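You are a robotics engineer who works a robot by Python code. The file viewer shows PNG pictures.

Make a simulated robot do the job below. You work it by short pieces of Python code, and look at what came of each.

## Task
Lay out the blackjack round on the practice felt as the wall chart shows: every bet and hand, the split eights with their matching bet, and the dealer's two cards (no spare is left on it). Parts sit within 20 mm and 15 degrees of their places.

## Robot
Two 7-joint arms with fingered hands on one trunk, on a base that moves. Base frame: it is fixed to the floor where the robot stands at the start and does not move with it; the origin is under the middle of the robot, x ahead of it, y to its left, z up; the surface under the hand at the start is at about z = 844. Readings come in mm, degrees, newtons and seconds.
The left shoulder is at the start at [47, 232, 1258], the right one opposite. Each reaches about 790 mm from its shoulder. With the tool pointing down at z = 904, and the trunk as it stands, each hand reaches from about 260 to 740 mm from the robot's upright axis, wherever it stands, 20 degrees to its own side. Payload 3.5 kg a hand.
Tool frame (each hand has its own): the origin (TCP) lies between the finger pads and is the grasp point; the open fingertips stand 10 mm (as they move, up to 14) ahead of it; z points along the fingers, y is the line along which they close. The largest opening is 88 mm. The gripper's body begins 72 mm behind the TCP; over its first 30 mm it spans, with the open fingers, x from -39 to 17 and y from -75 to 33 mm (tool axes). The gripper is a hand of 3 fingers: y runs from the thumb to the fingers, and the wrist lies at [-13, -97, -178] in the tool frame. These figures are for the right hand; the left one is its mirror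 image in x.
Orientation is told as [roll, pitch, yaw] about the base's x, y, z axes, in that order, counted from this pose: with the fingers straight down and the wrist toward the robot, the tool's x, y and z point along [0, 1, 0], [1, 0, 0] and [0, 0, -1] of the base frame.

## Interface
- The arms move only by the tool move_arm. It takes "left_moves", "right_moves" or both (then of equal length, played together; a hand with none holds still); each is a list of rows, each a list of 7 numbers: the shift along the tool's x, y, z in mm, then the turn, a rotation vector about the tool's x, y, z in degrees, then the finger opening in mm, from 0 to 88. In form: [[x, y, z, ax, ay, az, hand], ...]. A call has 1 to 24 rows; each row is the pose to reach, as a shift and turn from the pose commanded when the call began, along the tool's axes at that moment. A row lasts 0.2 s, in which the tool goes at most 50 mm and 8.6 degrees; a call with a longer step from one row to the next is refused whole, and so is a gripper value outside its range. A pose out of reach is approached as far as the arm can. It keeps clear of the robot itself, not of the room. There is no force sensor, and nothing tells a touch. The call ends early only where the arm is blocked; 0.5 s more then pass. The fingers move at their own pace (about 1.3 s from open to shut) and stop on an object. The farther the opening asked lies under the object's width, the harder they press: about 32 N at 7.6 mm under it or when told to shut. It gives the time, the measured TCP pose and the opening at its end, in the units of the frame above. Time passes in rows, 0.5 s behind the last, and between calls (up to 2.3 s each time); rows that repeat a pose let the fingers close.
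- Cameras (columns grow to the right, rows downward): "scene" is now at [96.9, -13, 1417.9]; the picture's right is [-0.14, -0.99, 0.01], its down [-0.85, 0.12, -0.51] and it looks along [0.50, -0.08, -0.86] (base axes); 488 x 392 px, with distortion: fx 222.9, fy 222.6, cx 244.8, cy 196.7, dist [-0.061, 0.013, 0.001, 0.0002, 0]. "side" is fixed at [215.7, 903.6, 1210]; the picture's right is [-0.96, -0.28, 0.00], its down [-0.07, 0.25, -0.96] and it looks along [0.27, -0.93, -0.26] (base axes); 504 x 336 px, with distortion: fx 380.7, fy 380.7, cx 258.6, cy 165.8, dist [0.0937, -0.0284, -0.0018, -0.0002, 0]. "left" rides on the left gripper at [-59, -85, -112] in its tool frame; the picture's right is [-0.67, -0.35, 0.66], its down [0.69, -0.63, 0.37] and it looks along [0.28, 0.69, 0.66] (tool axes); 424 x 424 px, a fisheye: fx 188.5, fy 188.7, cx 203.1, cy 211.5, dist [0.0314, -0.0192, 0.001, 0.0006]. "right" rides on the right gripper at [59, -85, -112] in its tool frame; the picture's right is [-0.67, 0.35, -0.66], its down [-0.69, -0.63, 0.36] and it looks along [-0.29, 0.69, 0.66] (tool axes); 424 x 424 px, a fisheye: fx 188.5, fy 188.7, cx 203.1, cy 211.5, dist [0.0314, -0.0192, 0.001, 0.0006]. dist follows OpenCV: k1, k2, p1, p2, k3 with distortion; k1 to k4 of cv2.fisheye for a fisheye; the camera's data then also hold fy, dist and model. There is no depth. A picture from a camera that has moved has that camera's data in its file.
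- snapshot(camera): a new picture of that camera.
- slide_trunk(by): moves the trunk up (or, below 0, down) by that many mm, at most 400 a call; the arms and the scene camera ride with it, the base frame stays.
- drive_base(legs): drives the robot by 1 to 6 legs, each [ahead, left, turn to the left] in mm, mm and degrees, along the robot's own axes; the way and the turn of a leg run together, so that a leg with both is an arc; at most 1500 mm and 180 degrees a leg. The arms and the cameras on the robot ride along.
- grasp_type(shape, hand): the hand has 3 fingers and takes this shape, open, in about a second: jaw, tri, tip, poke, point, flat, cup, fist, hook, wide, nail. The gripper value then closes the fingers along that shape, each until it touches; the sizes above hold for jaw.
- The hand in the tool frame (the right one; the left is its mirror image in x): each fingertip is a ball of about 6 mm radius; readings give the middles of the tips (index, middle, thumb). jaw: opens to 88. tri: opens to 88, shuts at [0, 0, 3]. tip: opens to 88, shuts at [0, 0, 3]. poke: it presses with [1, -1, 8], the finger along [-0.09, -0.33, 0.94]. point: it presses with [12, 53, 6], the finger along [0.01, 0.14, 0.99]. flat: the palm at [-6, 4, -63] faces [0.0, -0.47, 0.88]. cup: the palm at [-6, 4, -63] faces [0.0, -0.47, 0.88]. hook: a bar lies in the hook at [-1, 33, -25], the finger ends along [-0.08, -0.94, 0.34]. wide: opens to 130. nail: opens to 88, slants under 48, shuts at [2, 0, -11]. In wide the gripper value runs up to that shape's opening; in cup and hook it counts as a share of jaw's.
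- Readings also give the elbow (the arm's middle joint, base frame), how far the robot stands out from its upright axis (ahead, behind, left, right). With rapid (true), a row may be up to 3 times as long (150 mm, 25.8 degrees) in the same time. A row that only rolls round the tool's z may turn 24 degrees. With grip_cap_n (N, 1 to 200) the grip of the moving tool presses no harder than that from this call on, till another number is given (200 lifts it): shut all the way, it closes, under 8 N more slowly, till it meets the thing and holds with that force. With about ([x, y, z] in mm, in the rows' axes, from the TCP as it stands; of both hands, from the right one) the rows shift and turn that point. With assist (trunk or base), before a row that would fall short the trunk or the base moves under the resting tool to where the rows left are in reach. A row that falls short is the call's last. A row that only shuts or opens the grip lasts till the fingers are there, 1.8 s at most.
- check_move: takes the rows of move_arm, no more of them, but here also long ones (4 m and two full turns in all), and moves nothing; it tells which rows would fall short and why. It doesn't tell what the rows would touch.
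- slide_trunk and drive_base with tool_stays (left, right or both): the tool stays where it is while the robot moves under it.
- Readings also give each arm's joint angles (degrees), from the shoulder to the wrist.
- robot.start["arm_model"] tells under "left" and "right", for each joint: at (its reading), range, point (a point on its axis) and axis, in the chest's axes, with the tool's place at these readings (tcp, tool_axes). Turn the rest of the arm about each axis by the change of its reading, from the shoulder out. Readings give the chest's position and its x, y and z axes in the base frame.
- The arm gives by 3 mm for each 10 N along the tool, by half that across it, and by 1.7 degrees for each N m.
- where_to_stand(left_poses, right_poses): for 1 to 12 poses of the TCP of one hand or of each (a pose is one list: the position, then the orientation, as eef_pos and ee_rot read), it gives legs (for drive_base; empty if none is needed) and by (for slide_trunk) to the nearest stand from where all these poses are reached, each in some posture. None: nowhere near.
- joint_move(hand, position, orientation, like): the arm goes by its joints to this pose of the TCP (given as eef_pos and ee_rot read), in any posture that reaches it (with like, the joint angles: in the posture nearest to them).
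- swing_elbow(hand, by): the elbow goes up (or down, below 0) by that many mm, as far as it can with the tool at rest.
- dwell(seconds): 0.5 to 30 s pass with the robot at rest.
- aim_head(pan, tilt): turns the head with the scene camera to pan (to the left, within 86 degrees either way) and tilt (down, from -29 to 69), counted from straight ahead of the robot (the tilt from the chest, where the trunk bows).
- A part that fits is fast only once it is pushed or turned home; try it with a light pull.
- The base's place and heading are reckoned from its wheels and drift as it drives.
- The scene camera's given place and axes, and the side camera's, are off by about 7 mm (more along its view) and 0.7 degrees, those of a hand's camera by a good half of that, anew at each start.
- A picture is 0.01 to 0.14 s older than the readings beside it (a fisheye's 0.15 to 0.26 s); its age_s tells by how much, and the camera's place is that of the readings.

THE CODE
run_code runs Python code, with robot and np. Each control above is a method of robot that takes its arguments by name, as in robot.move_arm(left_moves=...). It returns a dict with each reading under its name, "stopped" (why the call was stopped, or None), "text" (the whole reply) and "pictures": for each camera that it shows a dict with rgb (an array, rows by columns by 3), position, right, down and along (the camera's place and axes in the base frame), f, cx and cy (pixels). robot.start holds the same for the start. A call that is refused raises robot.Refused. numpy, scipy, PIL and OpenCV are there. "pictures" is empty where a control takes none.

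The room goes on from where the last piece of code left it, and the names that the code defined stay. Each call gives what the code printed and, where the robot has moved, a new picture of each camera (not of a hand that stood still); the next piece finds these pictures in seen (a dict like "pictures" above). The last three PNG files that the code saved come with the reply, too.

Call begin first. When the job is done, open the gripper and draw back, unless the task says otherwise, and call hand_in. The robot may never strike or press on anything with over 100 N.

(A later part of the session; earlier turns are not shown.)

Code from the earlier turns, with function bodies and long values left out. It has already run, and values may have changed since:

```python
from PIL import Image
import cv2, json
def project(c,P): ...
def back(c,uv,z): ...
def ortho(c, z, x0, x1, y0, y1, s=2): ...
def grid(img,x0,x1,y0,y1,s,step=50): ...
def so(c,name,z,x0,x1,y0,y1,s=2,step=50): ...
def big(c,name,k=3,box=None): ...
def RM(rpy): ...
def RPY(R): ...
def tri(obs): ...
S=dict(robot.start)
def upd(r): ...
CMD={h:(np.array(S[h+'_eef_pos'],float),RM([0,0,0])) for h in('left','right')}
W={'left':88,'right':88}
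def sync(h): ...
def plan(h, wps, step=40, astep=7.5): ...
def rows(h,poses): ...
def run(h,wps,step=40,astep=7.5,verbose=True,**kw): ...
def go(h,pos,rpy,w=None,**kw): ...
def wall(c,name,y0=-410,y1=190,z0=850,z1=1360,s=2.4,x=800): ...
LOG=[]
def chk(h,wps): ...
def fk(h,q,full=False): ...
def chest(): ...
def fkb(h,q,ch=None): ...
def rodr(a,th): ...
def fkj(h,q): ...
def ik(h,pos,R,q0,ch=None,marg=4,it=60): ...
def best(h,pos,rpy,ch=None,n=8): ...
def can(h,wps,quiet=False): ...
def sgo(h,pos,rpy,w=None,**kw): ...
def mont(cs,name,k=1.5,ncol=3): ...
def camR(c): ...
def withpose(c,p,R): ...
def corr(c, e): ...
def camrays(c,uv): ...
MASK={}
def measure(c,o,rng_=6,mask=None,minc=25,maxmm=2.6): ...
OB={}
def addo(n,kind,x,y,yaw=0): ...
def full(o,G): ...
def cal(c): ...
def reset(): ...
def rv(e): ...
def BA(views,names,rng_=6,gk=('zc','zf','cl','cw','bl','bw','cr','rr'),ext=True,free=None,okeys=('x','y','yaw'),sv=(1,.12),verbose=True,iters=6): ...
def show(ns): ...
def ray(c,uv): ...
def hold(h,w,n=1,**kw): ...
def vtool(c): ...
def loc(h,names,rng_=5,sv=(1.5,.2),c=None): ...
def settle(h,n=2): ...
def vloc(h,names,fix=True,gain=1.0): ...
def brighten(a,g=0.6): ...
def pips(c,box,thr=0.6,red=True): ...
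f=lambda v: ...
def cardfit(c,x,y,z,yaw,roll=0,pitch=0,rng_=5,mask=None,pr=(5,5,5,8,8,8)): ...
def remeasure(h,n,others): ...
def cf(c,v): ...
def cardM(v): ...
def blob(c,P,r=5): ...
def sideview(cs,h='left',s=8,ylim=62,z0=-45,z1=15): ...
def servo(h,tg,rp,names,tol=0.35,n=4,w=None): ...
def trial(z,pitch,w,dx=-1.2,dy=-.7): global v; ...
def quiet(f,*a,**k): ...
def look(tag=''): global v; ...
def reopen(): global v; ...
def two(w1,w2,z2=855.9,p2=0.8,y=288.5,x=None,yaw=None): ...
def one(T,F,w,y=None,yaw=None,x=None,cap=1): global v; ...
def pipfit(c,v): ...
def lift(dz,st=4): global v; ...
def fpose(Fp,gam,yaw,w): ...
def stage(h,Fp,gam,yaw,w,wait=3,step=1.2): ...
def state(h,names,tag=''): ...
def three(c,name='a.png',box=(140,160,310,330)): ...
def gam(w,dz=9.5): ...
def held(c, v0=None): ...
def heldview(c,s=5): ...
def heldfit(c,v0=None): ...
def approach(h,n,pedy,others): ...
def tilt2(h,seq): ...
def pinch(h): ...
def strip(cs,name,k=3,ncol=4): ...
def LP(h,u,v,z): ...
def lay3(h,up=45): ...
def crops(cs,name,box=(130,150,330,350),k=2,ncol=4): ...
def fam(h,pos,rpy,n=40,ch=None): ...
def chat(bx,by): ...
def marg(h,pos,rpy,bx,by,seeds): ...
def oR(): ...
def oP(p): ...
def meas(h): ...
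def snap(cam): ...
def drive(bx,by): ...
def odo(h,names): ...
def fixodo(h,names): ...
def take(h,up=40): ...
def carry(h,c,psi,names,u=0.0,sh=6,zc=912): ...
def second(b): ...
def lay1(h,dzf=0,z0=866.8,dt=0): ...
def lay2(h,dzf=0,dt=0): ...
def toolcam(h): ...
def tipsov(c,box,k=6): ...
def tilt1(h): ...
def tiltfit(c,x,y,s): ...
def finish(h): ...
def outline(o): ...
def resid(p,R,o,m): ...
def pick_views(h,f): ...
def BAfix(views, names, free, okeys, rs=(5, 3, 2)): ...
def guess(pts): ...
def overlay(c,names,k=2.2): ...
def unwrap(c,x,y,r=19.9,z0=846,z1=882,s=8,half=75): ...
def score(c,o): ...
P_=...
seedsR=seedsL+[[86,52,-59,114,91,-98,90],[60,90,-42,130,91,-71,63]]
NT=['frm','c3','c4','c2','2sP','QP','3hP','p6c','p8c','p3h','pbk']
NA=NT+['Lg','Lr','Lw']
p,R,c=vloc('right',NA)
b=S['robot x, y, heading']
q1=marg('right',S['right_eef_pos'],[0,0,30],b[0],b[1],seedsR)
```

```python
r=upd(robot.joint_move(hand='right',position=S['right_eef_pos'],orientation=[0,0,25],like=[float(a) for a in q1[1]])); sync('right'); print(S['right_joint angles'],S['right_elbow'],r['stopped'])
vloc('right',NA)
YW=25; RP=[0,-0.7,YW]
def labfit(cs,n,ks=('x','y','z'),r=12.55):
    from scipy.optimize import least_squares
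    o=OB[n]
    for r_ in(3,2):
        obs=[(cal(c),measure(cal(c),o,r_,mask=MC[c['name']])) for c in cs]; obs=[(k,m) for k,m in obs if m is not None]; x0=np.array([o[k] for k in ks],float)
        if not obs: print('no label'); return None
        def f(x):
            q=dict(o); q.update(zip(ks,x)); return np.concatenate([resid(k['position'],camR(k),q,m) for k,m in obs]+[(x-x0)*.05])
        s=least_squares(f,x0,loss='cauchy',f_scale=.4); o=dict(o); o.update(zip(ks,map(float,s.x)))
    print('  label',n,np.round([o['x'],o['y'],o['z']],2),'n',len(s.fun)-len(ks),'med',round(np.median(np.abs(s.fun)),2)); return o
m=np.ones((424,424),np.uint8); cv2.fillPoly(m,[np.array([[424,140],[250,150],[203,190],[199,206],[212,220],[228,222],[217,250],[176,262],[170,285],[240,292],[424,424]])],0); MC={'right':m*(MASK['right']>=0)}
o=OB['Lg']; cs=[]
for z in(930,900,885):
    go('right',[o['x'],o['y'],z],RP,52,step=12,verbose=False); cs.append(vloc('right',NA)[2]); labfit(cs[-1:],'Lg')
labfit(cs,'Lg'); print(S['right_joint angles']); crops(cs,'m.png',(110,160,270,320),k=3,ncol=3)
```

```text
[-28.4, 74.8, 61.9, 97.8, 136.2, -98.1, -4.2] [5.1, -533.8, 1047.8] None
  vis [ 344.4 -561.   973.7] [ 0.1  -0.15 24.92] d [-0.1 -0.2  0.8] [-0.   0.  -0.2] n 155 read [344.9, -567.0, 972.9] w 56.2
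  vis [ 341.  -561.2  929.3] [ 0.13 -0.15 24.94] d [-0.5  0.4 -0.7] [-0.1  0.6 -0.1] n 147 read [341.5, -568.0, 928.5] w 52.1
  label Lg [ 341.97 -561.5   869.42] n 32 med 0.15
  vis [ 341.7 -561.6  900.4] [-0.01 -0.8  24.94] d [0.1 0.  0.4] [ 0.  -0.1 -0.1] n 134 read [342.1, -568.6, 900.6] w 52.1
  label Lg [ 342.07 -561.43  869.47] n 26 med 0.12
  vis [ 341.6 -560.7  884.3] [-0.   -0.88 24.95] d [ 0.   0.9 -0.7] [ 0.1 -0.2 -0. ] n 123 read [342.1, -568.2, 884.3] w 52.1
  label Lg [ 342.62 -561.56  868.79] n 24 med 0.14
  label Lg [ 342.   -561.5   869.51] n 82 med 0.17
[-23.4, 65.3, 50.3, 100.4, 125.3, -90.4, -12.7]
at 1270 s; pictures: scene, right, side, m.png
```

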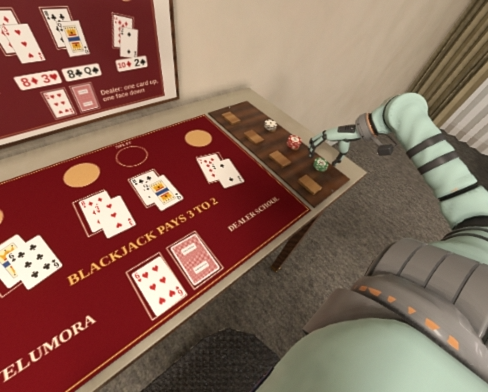

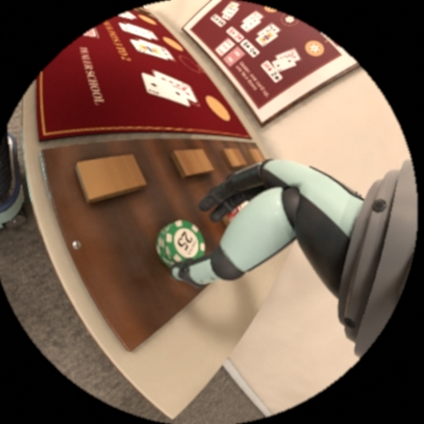

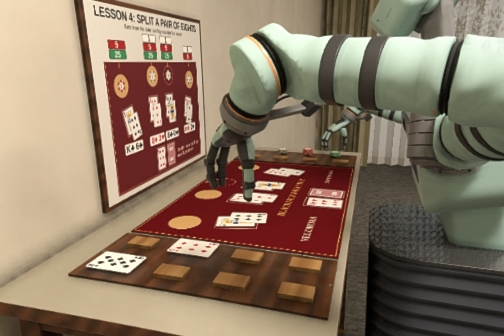

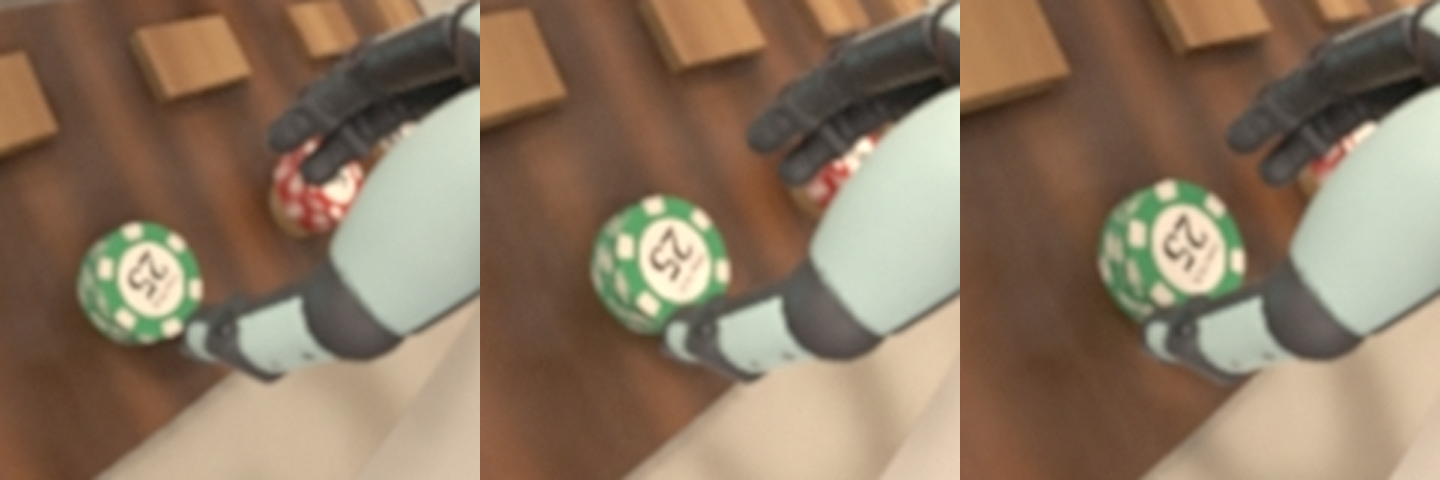

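```python
OB['Lg'].update(x=341.9,y=-561.5,z=869.7); o=OB['Lg']; CB=(120,170,260,310)
go('right',[o['x'],o['y'],876],RP,47,step=4,verbose=False,grip_cap_n=2.5); vloc('right',NA)
p,R,c0=servo('right',[o['x'],o['y'],o['z']+1.5],RP,NA,tol=.25)
NB=[n for n in NA if n!='Lg']
hold('right',30,6,grip_cap_n=2.5); c1=state('right',NB); labfit([c1],'Lg'); print(S['right_fingertips'])
p,R=CMD['right']; run('right',[(p+[0,0,8],R,30,2)],verbose=False); c2=state('right',NB)
OB['H']=dict(OB['Lg'],z=o['z']+8); labfit([c2],'H')
crops([c0,c1,c2],'m.png',CB,k=4.5,ncol=3); three(c2,'a.png',CB)
```

```text
vis [ 342.2 -562.4  876.3] [-0.08 -0.88 24.94] d [ 0.3 -0.9  0.3] [ 0.  -0.2 -0.1] n 120 read [342.3, -569.1, 875.5] w 47.1
  vis [ 342.4 -561.6  871. ] [-0.01 -0.89 24.98] d [ 0.5 -0.1 -0.2] [ 0.1 -0.2 -0. ] n 115 read [342.7, -568.9, 871.0] w 47.1
 w 33.6 rpy [-0.1 -0.8 25. ] finger [ 362.6 -552.3  869.2] thumb [ 321.3 -571.6  868.5] n 107
  label Lg [ 343.14 -561.29  870.21] n 26 med 0.13
[[8.0, 22.8, 4.0], [-8.0, 22.5, 3.4], [0.1, -25.3, 2.5]]
 w 33.5 rpy [ 0.  -0.8 25.1] finger [ 364.3 -551.9  875.9] thumb [ 323.1 -571.2  875.3] n 107
  label H [ 343.3  -560.82  878.3 ] n 26 med 0.19
at 1277 s; pictures: scene, right, side, m.png, a.png
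```

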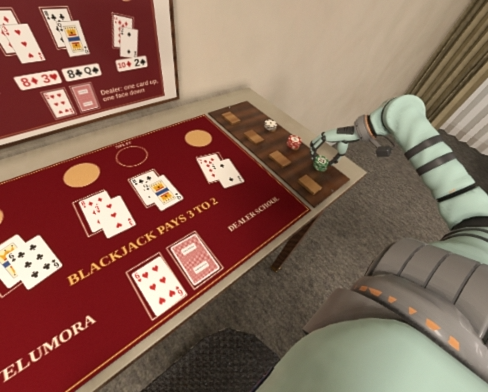

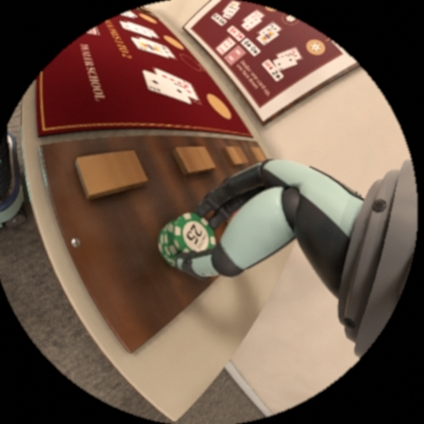

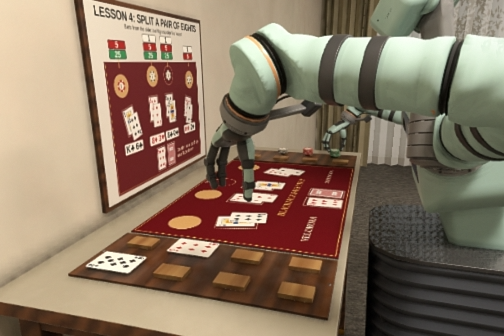

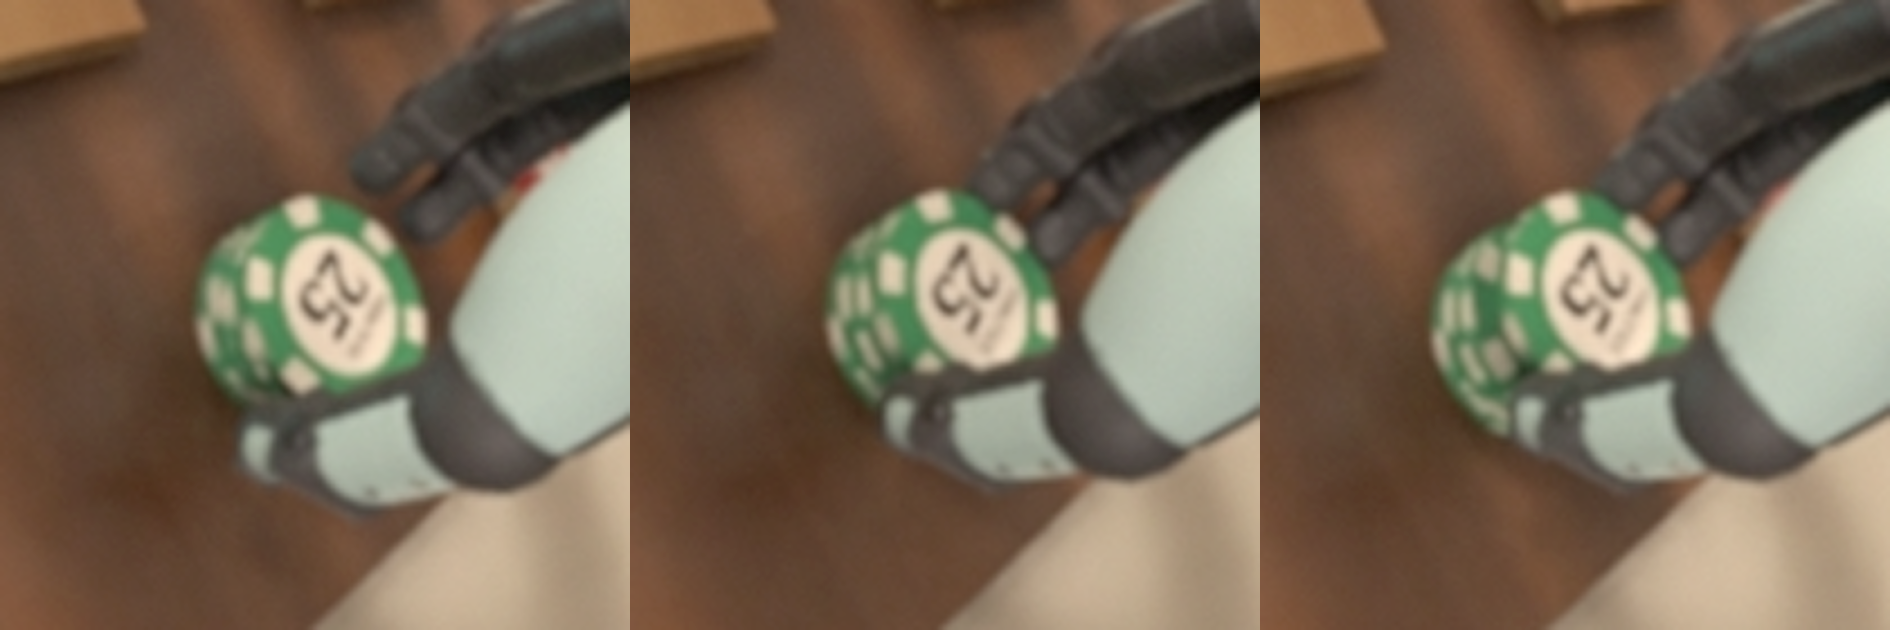

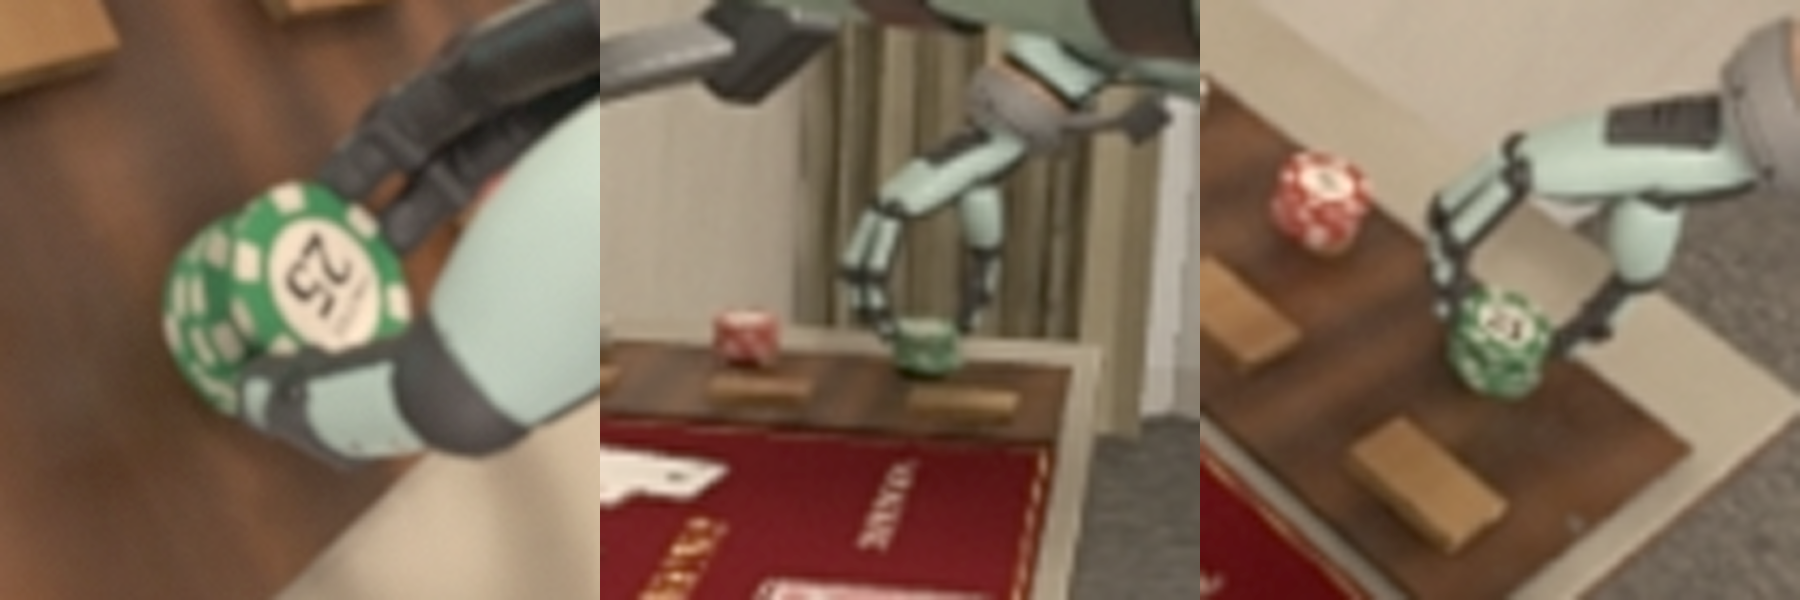

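```python
def inhand(c,n='H',r=12.55):
    p,R=vtool(c); OB[n]=dict(kind='lab',x=p[0],y=p[1],z=p[2]-1,r=r,yaw=0); o=quiet(labfit,[c],n)
    if o is None: print('  NOT IN HAND?'); return None
    v=R.T@(np.array([o['x'],o['y'],o['z']])-p); print('  chip top centre in tool',np.round(v,1),'w',S[c['name']+'_width']); return v
inhand(c1); inhand(c2)
hold('right',30,15); c3=state('right',NB); inhand(c3)
p,R=CMD['right']; run('right',[(p+[0,0,32],R,30,6)],verbose=False); c4=state('right',NB); inhand(c4)
OB['Lg']['z']-=3.3; labfit([c4],'Lg')
crops([c3,c4],'m.png',CB,k=5,ncol=2)
```

```text
chip top centre in tool [0.3 1.1 1.3] w 33.5
  chip top centre in tool [ 1.  -0.3 -0. ] w 33.5
 w 34.0 rpy [ 0.1 -0.8 25.1] finger [ 364.4 -551.9  876. ] thumb [ 322.7 -571.3  875.3] n 109
  chip top centre in tool [-0.1  1.   0.9] w 34.0
 w 33.2 rpy [-0.  -0.7 25. ] finger [ 363.5 -552.   908.6] thumb [ 322.6 -571.1  908. ] n 119
  chip top centre in tool [1.1 0.3 0.6] w 33.2
  label Lg [ 343.64 -560.14  866.23] n 27 med 0.15
at 1283 s; pictures: scene, right, side, m.png
```

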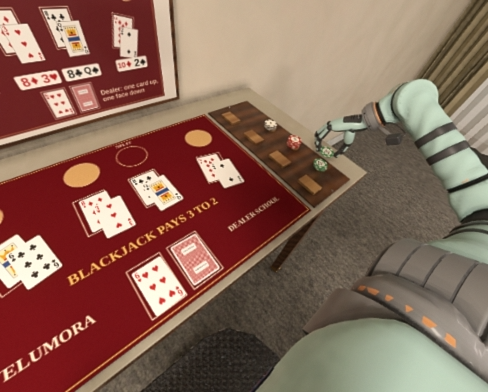

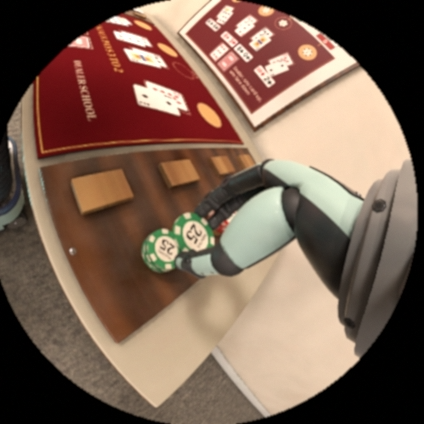

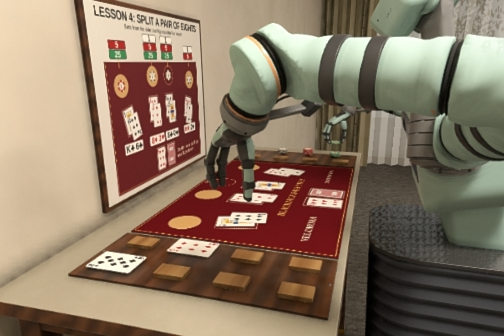

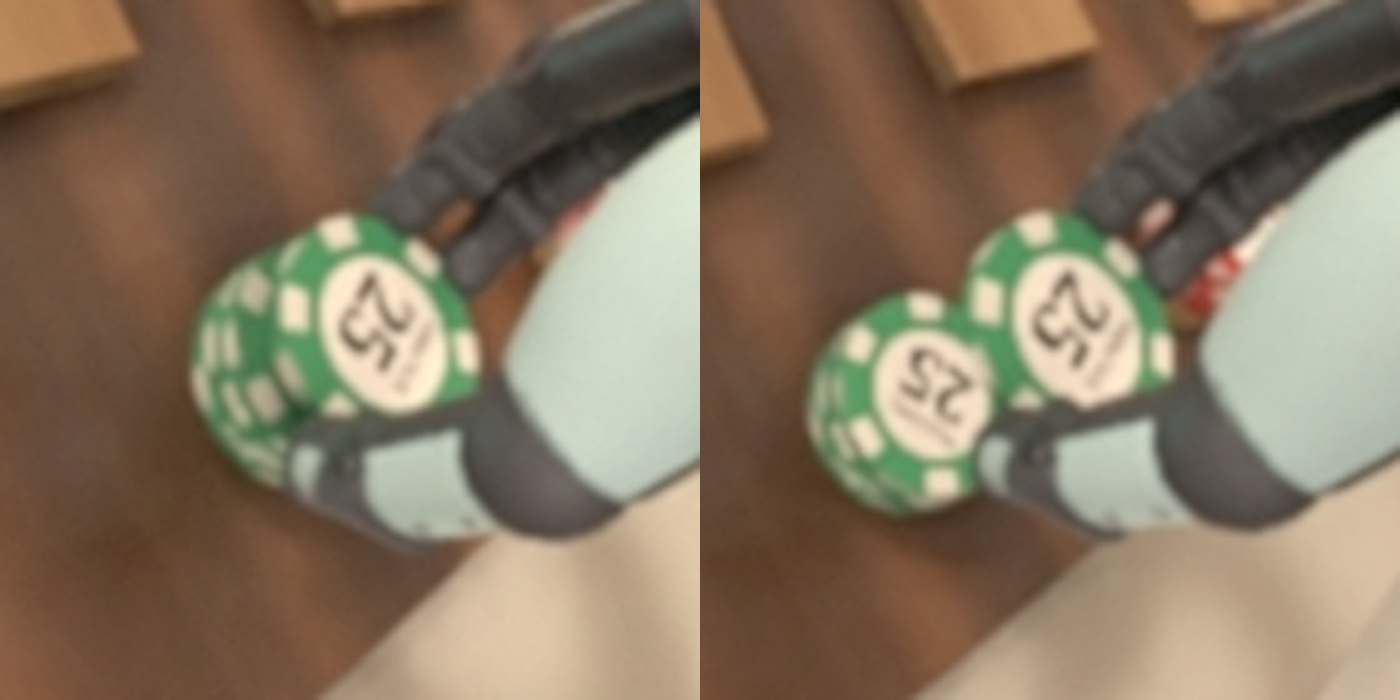

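```python
OB['Lg'].update(x=343.6,y=-560.2,z=866.4)
OB['c3'].update(x=646.9,y=-158)
NF=['frm','c1','c2','c3','c4','2sP','QP','3hP','6cP','6d','8s','dr','6hP']
def chip_go(xy,names,via=None):
    p,R=CMD['right']; w=W['right']
    if p[2]<904: go('right',[p[0],p[1],908],RP,step=8,verbose=False)
    for q in (via or [])+[[xy[0],xy[1],905]]:
        if sgo('right',q,RP,step=25,verbose=False) is None: raise RuntimeError('reach')
    return vloc('right',names)[2]
c=chip_go((646.3,-39.2),NF,via=[[500,-400,912]]); inhand(c)
go('right',[645.8,-39.2,866],RP,step=8,verbose=False); c=vloc('right',NF)[2]; inhand(c); three(c,'a.png',CB); print(S['right_elbow'])
```

```text
q [17.3, 92.1, -1.5, 107.4, 111.5, -63.5, 13.3] elbow [138.1, -536.4, 1080.8]
   q [80.3, 35.4, -47.3, 83.5, 77.7, -87.8, 57.4] elbow [381.7, -319.2, 1010.8]
  vis [640.8 -39.8 902.1] [-0.35 -0.17 25.49] d [-5.5 -0.6 -2.9] [-0.5  0.3  0.5] n 94 read [643.6, -44.7, 901.8] w 33.7
  chip top centre in tool [-0.4  2.3  3. ] w 33.7
  vis [646.4 -38.3 866. ] [-0.14 -0.63 25.04] d [ 0.6  0.9 -0. ] [-0.2  0.   0. ] n 71 read [650.2, -44.7, 865.7] w 33.7
  chip top centre in tool [-0.3  2.2  2.8] w 33.7
[379.4, -311.8, 990.7]
at 1292 s; pictures: scene, right, side, a.png
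```

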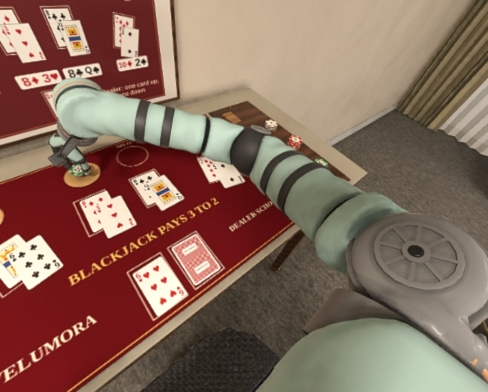

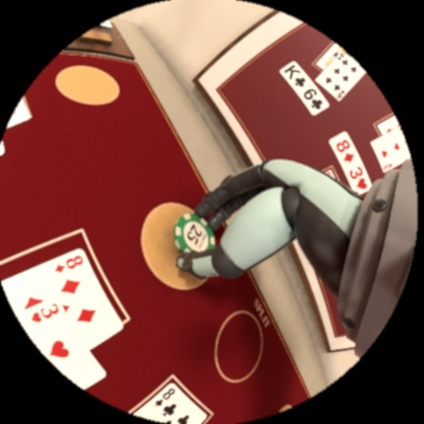

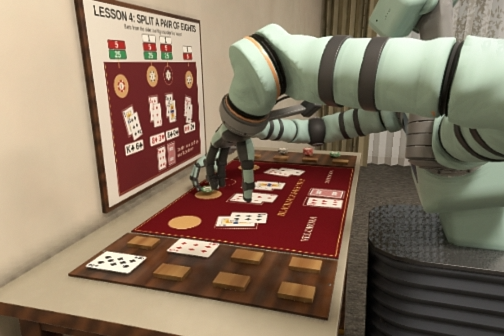

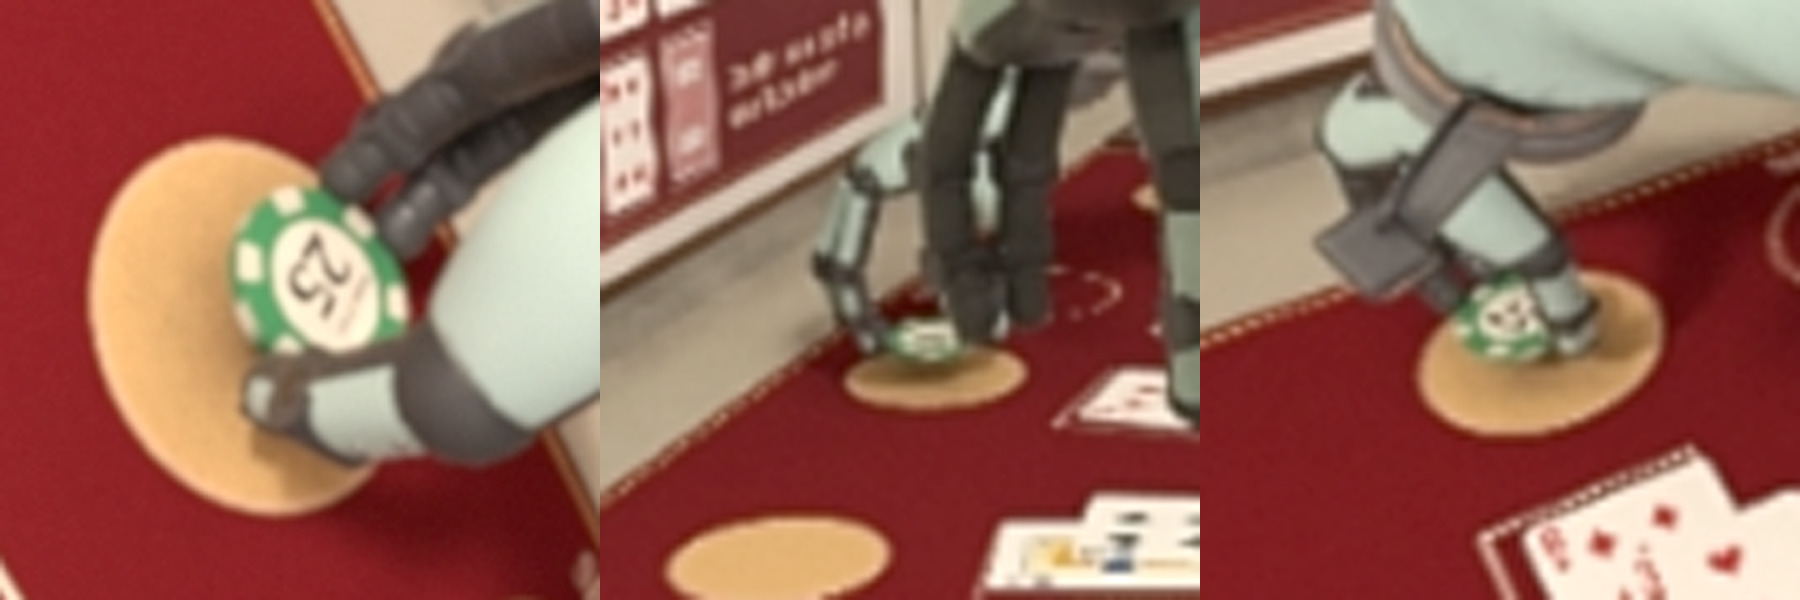

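```python
def chip_put(xy,z,names,n,lev):
    x,y=xy[0]-.4,xy[1]-.3
    go('right',[x,y,z+4],RP,step=3,verbose=False); quiet(vloc,'right',names)
    p,R,c0=servo('right',[x,y,z],RP,names,tol=.5,n=2)
    hold('right',38,2); hold('right',48,2); c1=state('right',names)
    p,R=CMD['right']; run('right',[(p+[0,0,8],R,48,3),(p+[0,0,40],R,48,10)],verbose=False); p,R,c2=quiet(vloc,'right',names)
    OB[n]=dict(kind='lab',x=xy[0],y=xy[1],z=846.3+3.3*(lev+1),r=12.55,yaw=0); return c0,c1,c2
cs=chip_put((646.3,-39.2),854.7,NF,'s2',0); o=labfit(cs[2:],'s2',('x','y')); crops(cs,'m.png',CB,k=4.5,ncol=3)
```

```text
vis [646.  -39.  854.8] [-0.03 -0.98 24.99] d [0.1 0.5 0.1] [ 0.1 -0.3 -0. ] n 67 read [649.7, -44.3, 853.6] w 33.6
 w 49.6 rpy [ 0.2 -0.9 25.1] finger [674.6 -25.7 851.4] thumb [618.8 -51.8 850.4] n 62
  label s2 [647.7  -38.59 849.6 ] n 30 med 0.17
at 1300 s; pictures: scene, right, side, m.png
```

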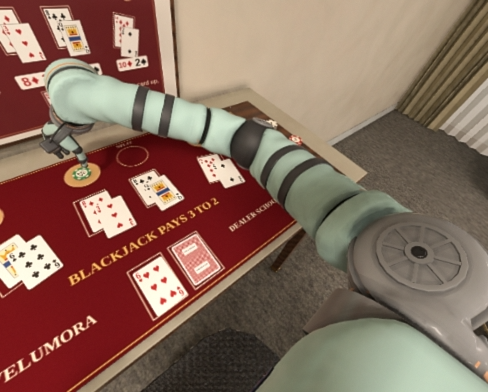

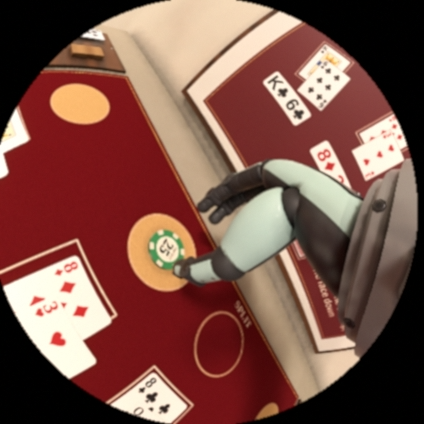

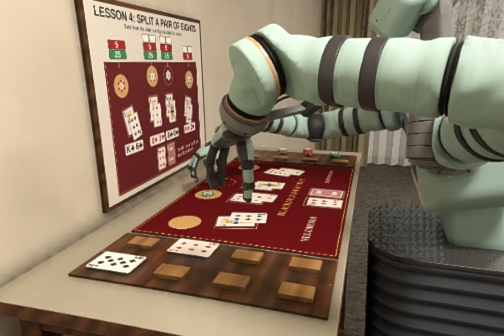

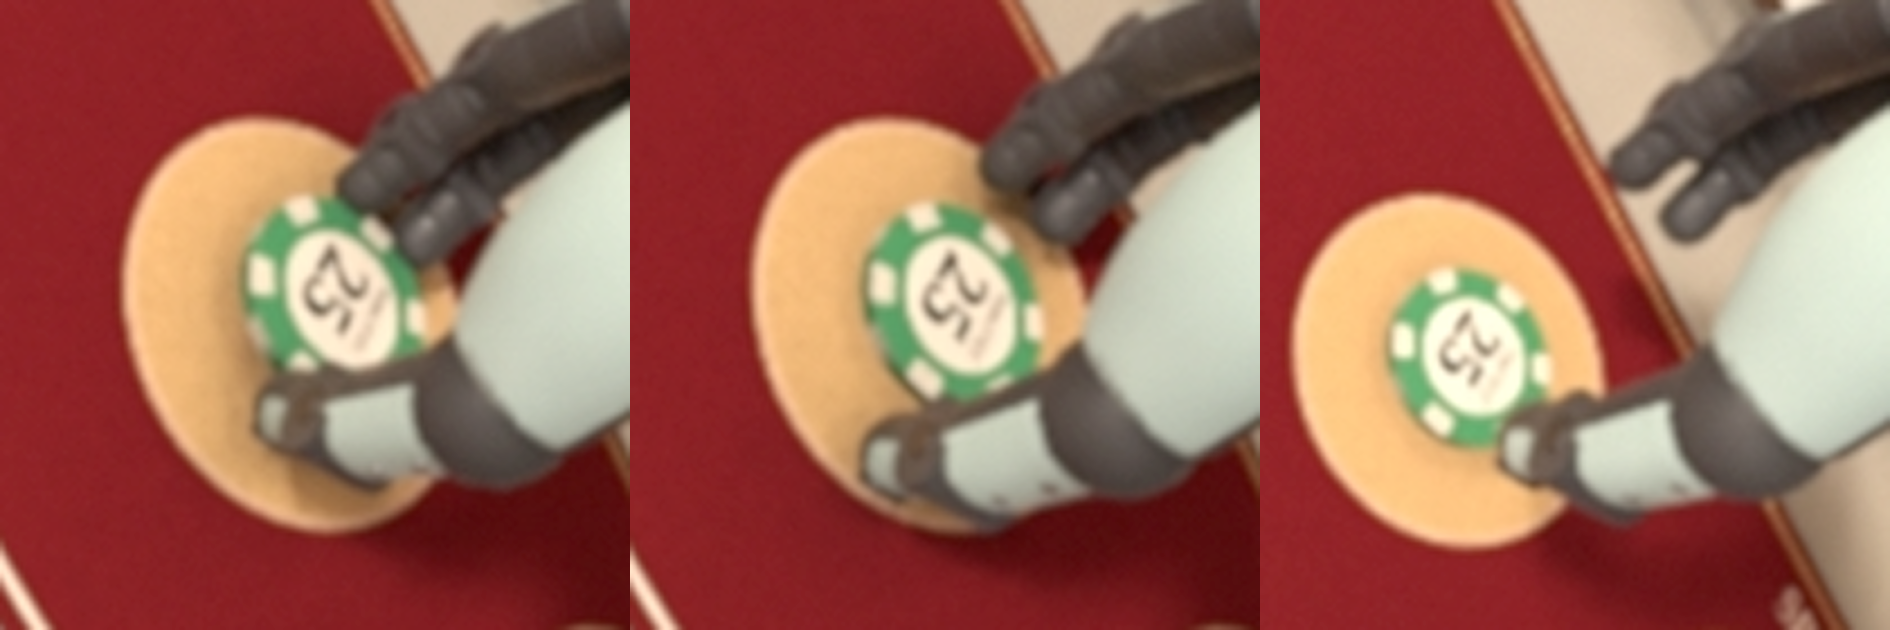

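```python
OB['s2']=o
crops([c1,c2,c3,c4,c,cs[0]],'m.png',(165,190,235,270),k=8,ncol=3)
```

```text
at 1300 s; pictures: m.png
```

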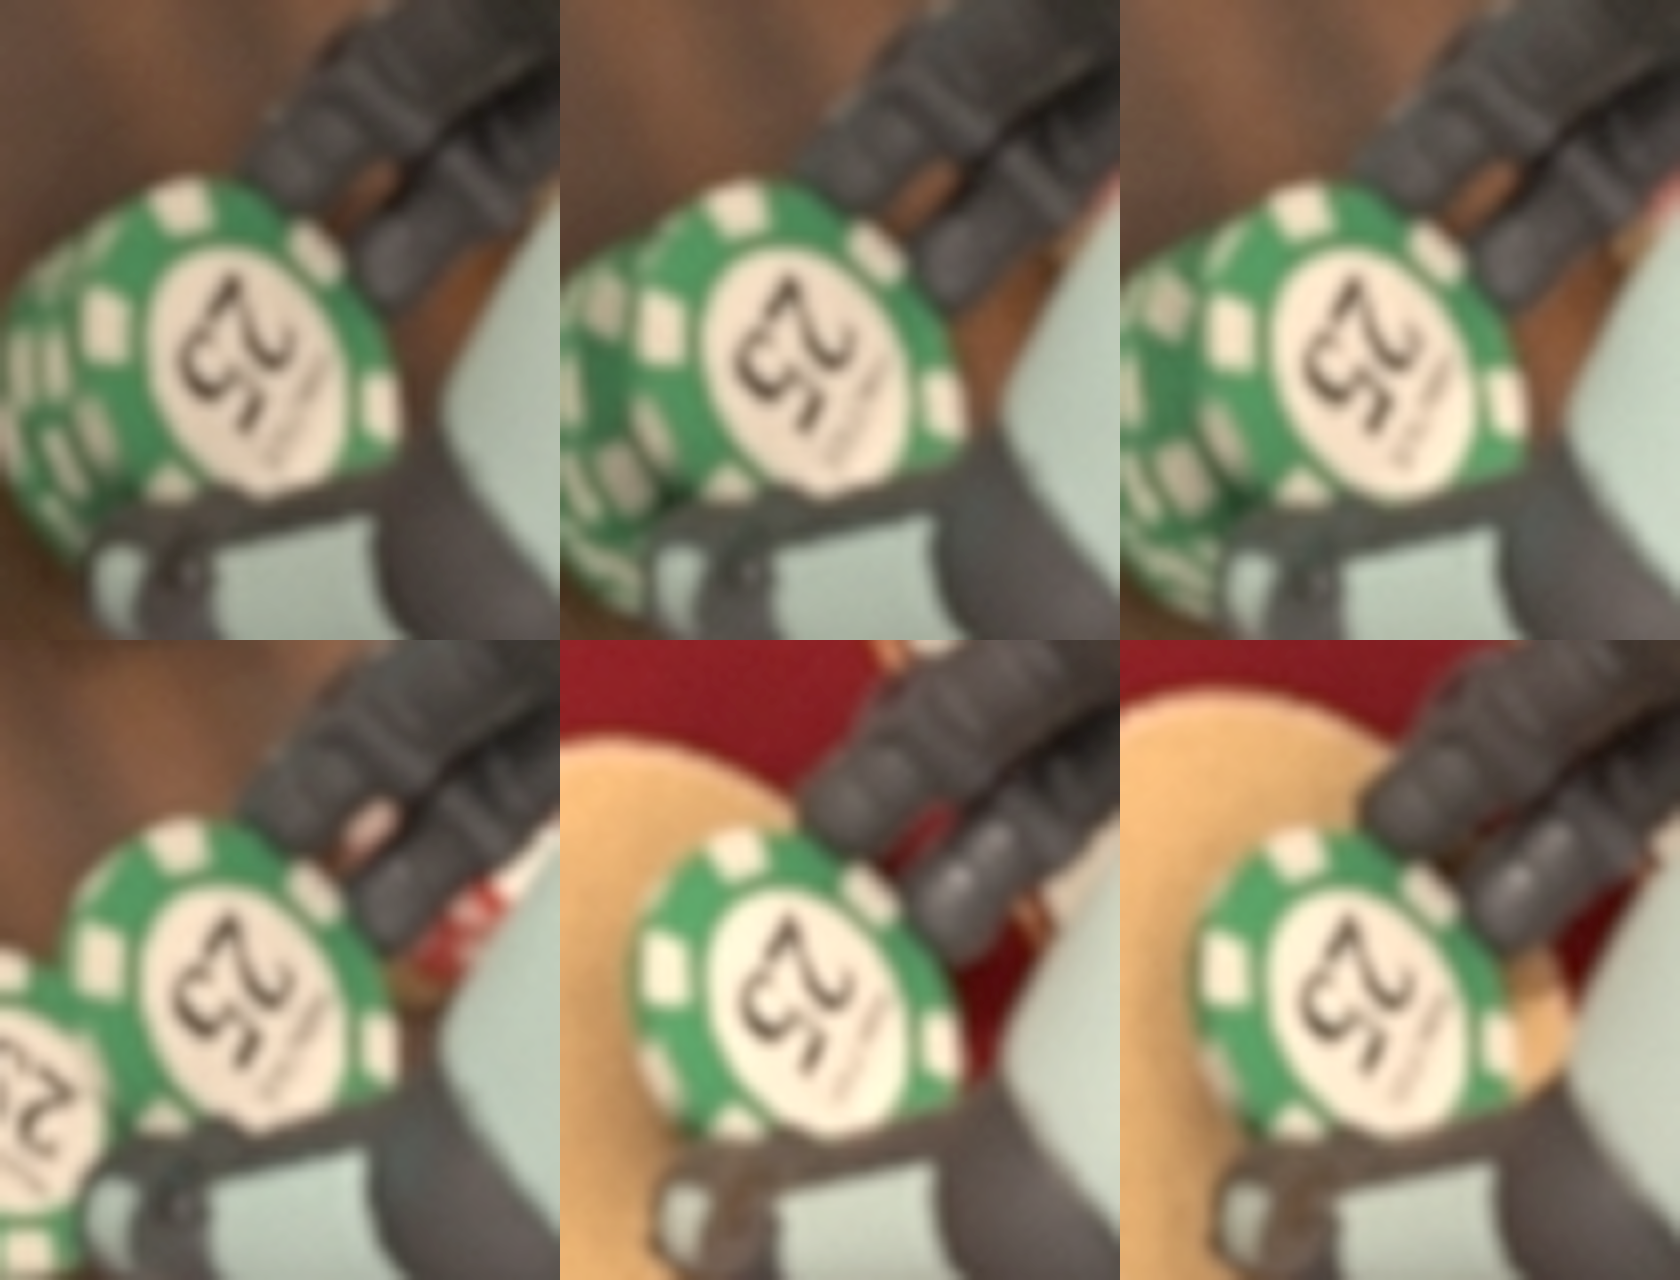

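```python
TOP={'Lg':869.7-3.3,'Lr':877.0,'Lw':869.9}
def chip_pick(n,via=None,dz=1.3):
    o=OB[n]; o['z']=TOP[n]; others=[k for k in('Lg','Lr','Lw') if k!=n]; NB=NT+others
    p,R=CMD['right']
    if p[2]<904: go('right',[p[0],p[1],908],RP,48,step=10,verbose=False)
    for q in (via or [])+[[o['x'],o['y'],908]]:
        if sgo('right',q,RP,52,step=30,verbose=False) is None: raise RuntimeError('reach')
    quiet(vloc,'right',NB); go('right',[o['x'],o['y'],900],RP,52,step=8,verbose=False); ca=quiet(vloc,'right',NB)[2]
    go('right',[o['x'],o['y'],o['z']+14],RP,52,step=8,verbose=False); cb=quiet(vloc,'right',NB)[2]
    labfit([ca,cb],n); q=labfit([ca,cb],n,('x','y')); assert np.hypot(q['x']-o['x'],q['y']-o['y'])<3.5; o.update(q)
    x,y=o['x']-.2,o['y']-.2
    go('right',[x,y,o['z']+5],RP,47,step=4,verbose=False,grip_cap_n=2.5); quiet(vloc,'right',NB)
    p,R,c0=servo('right',[x,y,o['z']+dz],RP,NB,tol=.3)
    hold('right',30,6,grip_cap_n=2.5); c1=state('right',NB)
    p,R=CMD['right']; run('right',[(p+[0,0,8],R,30,2)],verbose=False); c2=state('right',NB)
    assert S['right_width']>31.5
    p,R=CMD['right']; run('right',[(p+[0,0,34],R,30,6)],verbose=False); c3=state('right',NB); inhand(c3,r=o['r'])
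    TOP[n]-=3.3; o['z']=TOP[n]; labfit([c3],n); q=labfit([c3],n,('x','y'))
    if q is not None: o.update(q)
    crops([c0,c1,c2,c3],'m.png',CB,k=3.5,ncol=4); return c3
c=chip_pick('Lg',via=[[500,-400,912]])
```

```text
q [17.1, 93.7, -2.1, 107.9, 111.7, -61.4, 13.6] elbow [137.0, -539.3, 1088.0]
   q [-28.4, 69.3, 53.8, 101.0, 128.9, -88.4, -11.9] elbow [-7.9, -531.1, 1020.9]
  label Lg [ 344.25 -560.49  865.4 ] n 53 med 0.23
  label Lg [ 343.46 -560.43  866.4 ] n 53 med 0.25
  vis [ 344.4 -559.6  867.8] [ 0.09 -0.64 25.27] d [1.2 1.1 0.1] [0.1 0.1 0.3] n 102 read [344.0, -566.4, 868.6] w 47.3
  vis [ 343.2 -562.3  867.4] [ 0.09 -0.56 24.73] d [-0.1 -1.6 -0.3] [ 0.   0.2 -0.3] n 112 read [343.3, -568.3, 865.9] w 47.3
  vis [ 342.9 -560.8  867.2] [ 0.08 -0.61 24.73] d [-0.4 -0.1 -0.5] [ 0.   0.1 -0.3] n 107 read [342.6, -567.9, 867.2] w 47.3
  vis [ 343.2 -560.6  867.7] [-0.34 -0.77 25.28] d [-0.1  0.   0. ] [-0.3 -0.2  0.3] n 105 read [342.9, -567.6, 867.7] w 47.3
 w 35.0 rpy [-0.3 -0.8 25.3] finger [ 364.5 -550.5  864.9] thumb [ 322.  -570.6  864.3] n 107
 w 35.0 rpy [-0.4 -0.8 25.2] finger [ 364.3 -551.1  873.4] thumb [ 321.8 -571.1  872.7] n 106
 w 35.0 rpy [-0.4 -0.7 25.1] finger [ 363.5 -551.2  907.1] thumb [ 320.9 -571.1  906.5] n 112
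  chip top centre in tool [0.2 0.7 0.4] w 35.0
  label Lg [ 343.3  -559.42  863.81] n 31 med 0.13
  label Lg [ 343.77 -559.45  863.1 ] n 31 med 0.16
at 1322 s; pictures: scene, right, side, m.png
```

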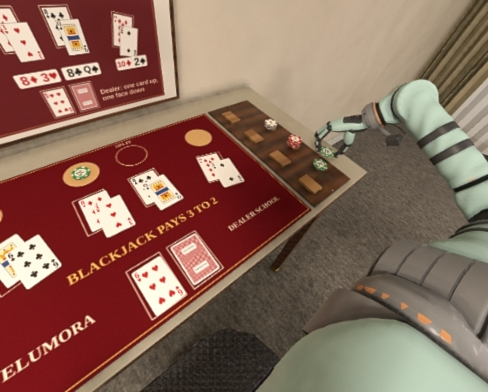

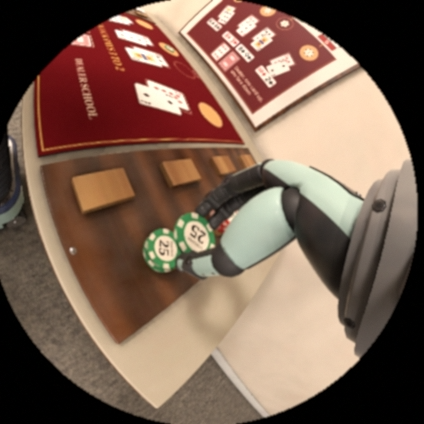

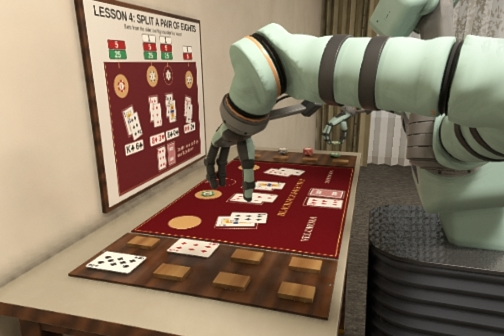

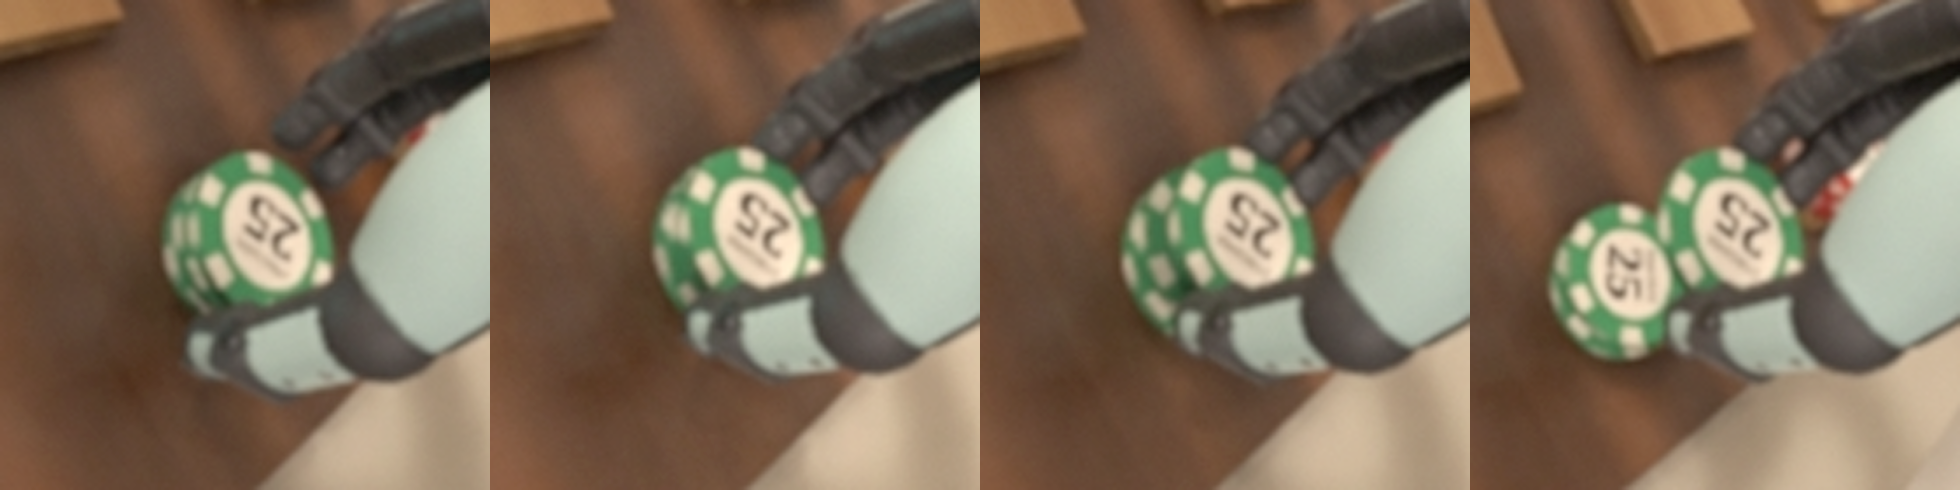

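```python
c=chip_go((621.4,154.4),NF,via=[[500,-400,908],[600,-100,905]]); inhand(c); print(S['right_elbow'])
cs=chip_put((621.4,154.4),854.8,NF,'s1',0); OB['s1']=labfit(cs[2:],'s1',('x','y')); crops(cs,'m.png',CB,k=4.5,ncol=3); print(S['right_elbow'])
```

```text
q [16.4, 95.7, -3.9, 107.8, 112.1, -57.6, 11.4] elbow [136.1, -539.9, 1097.1]
   q [73.7, 48.8, -45.3, 101.1, 81.7, -89.5, 62.1] elbow [353.5, -389.3, 1011.5]
   q [94.9, 7.6, -54.4, 58.5, 69.5, -85.4, 66.4] elbow [388.6, -153.7, 1040.4]
  vis [617.9 149.8 904.3] [-0.37 -0.8  25.23] d [-3.5 -4.6 -0.7] [-0.3 -0.2  0.2] n 111 read [620.9, 145.9, 904.2] w 34.7
  chip top centre in tool [ 0.8  0.2 -0.2] w 34.7
[388.6, -153.7, 1040.4]
  vis [620.  154.2 855.1] [ 0.08 -0.78 25.01] d [-1.   0.1  0.3] [ 0.1 -0.   0. ] n 81 read [623.0, 151.7, 854.3] w 34.7
  vis [621.5 154.  855.2] [ 0.12 -0.77 25.05] d [ 0.5 -0.1  0.4] [ 0.1 -0.   0. ] n 84 read [624.2, 150.0, 854.5] w 34.7
 w 46.5 rpy [ 0.1 -0.8 25.1] finger [648.  166.3 852.7] thumb [595.  141.5 851.9] n 85
  label s1 [621.33 152.07 849.6 ] n 14 med 0.47
[385.6, -148.0, 1035.2]
at 1344 s; pictures: scene, right, side, m.png
```

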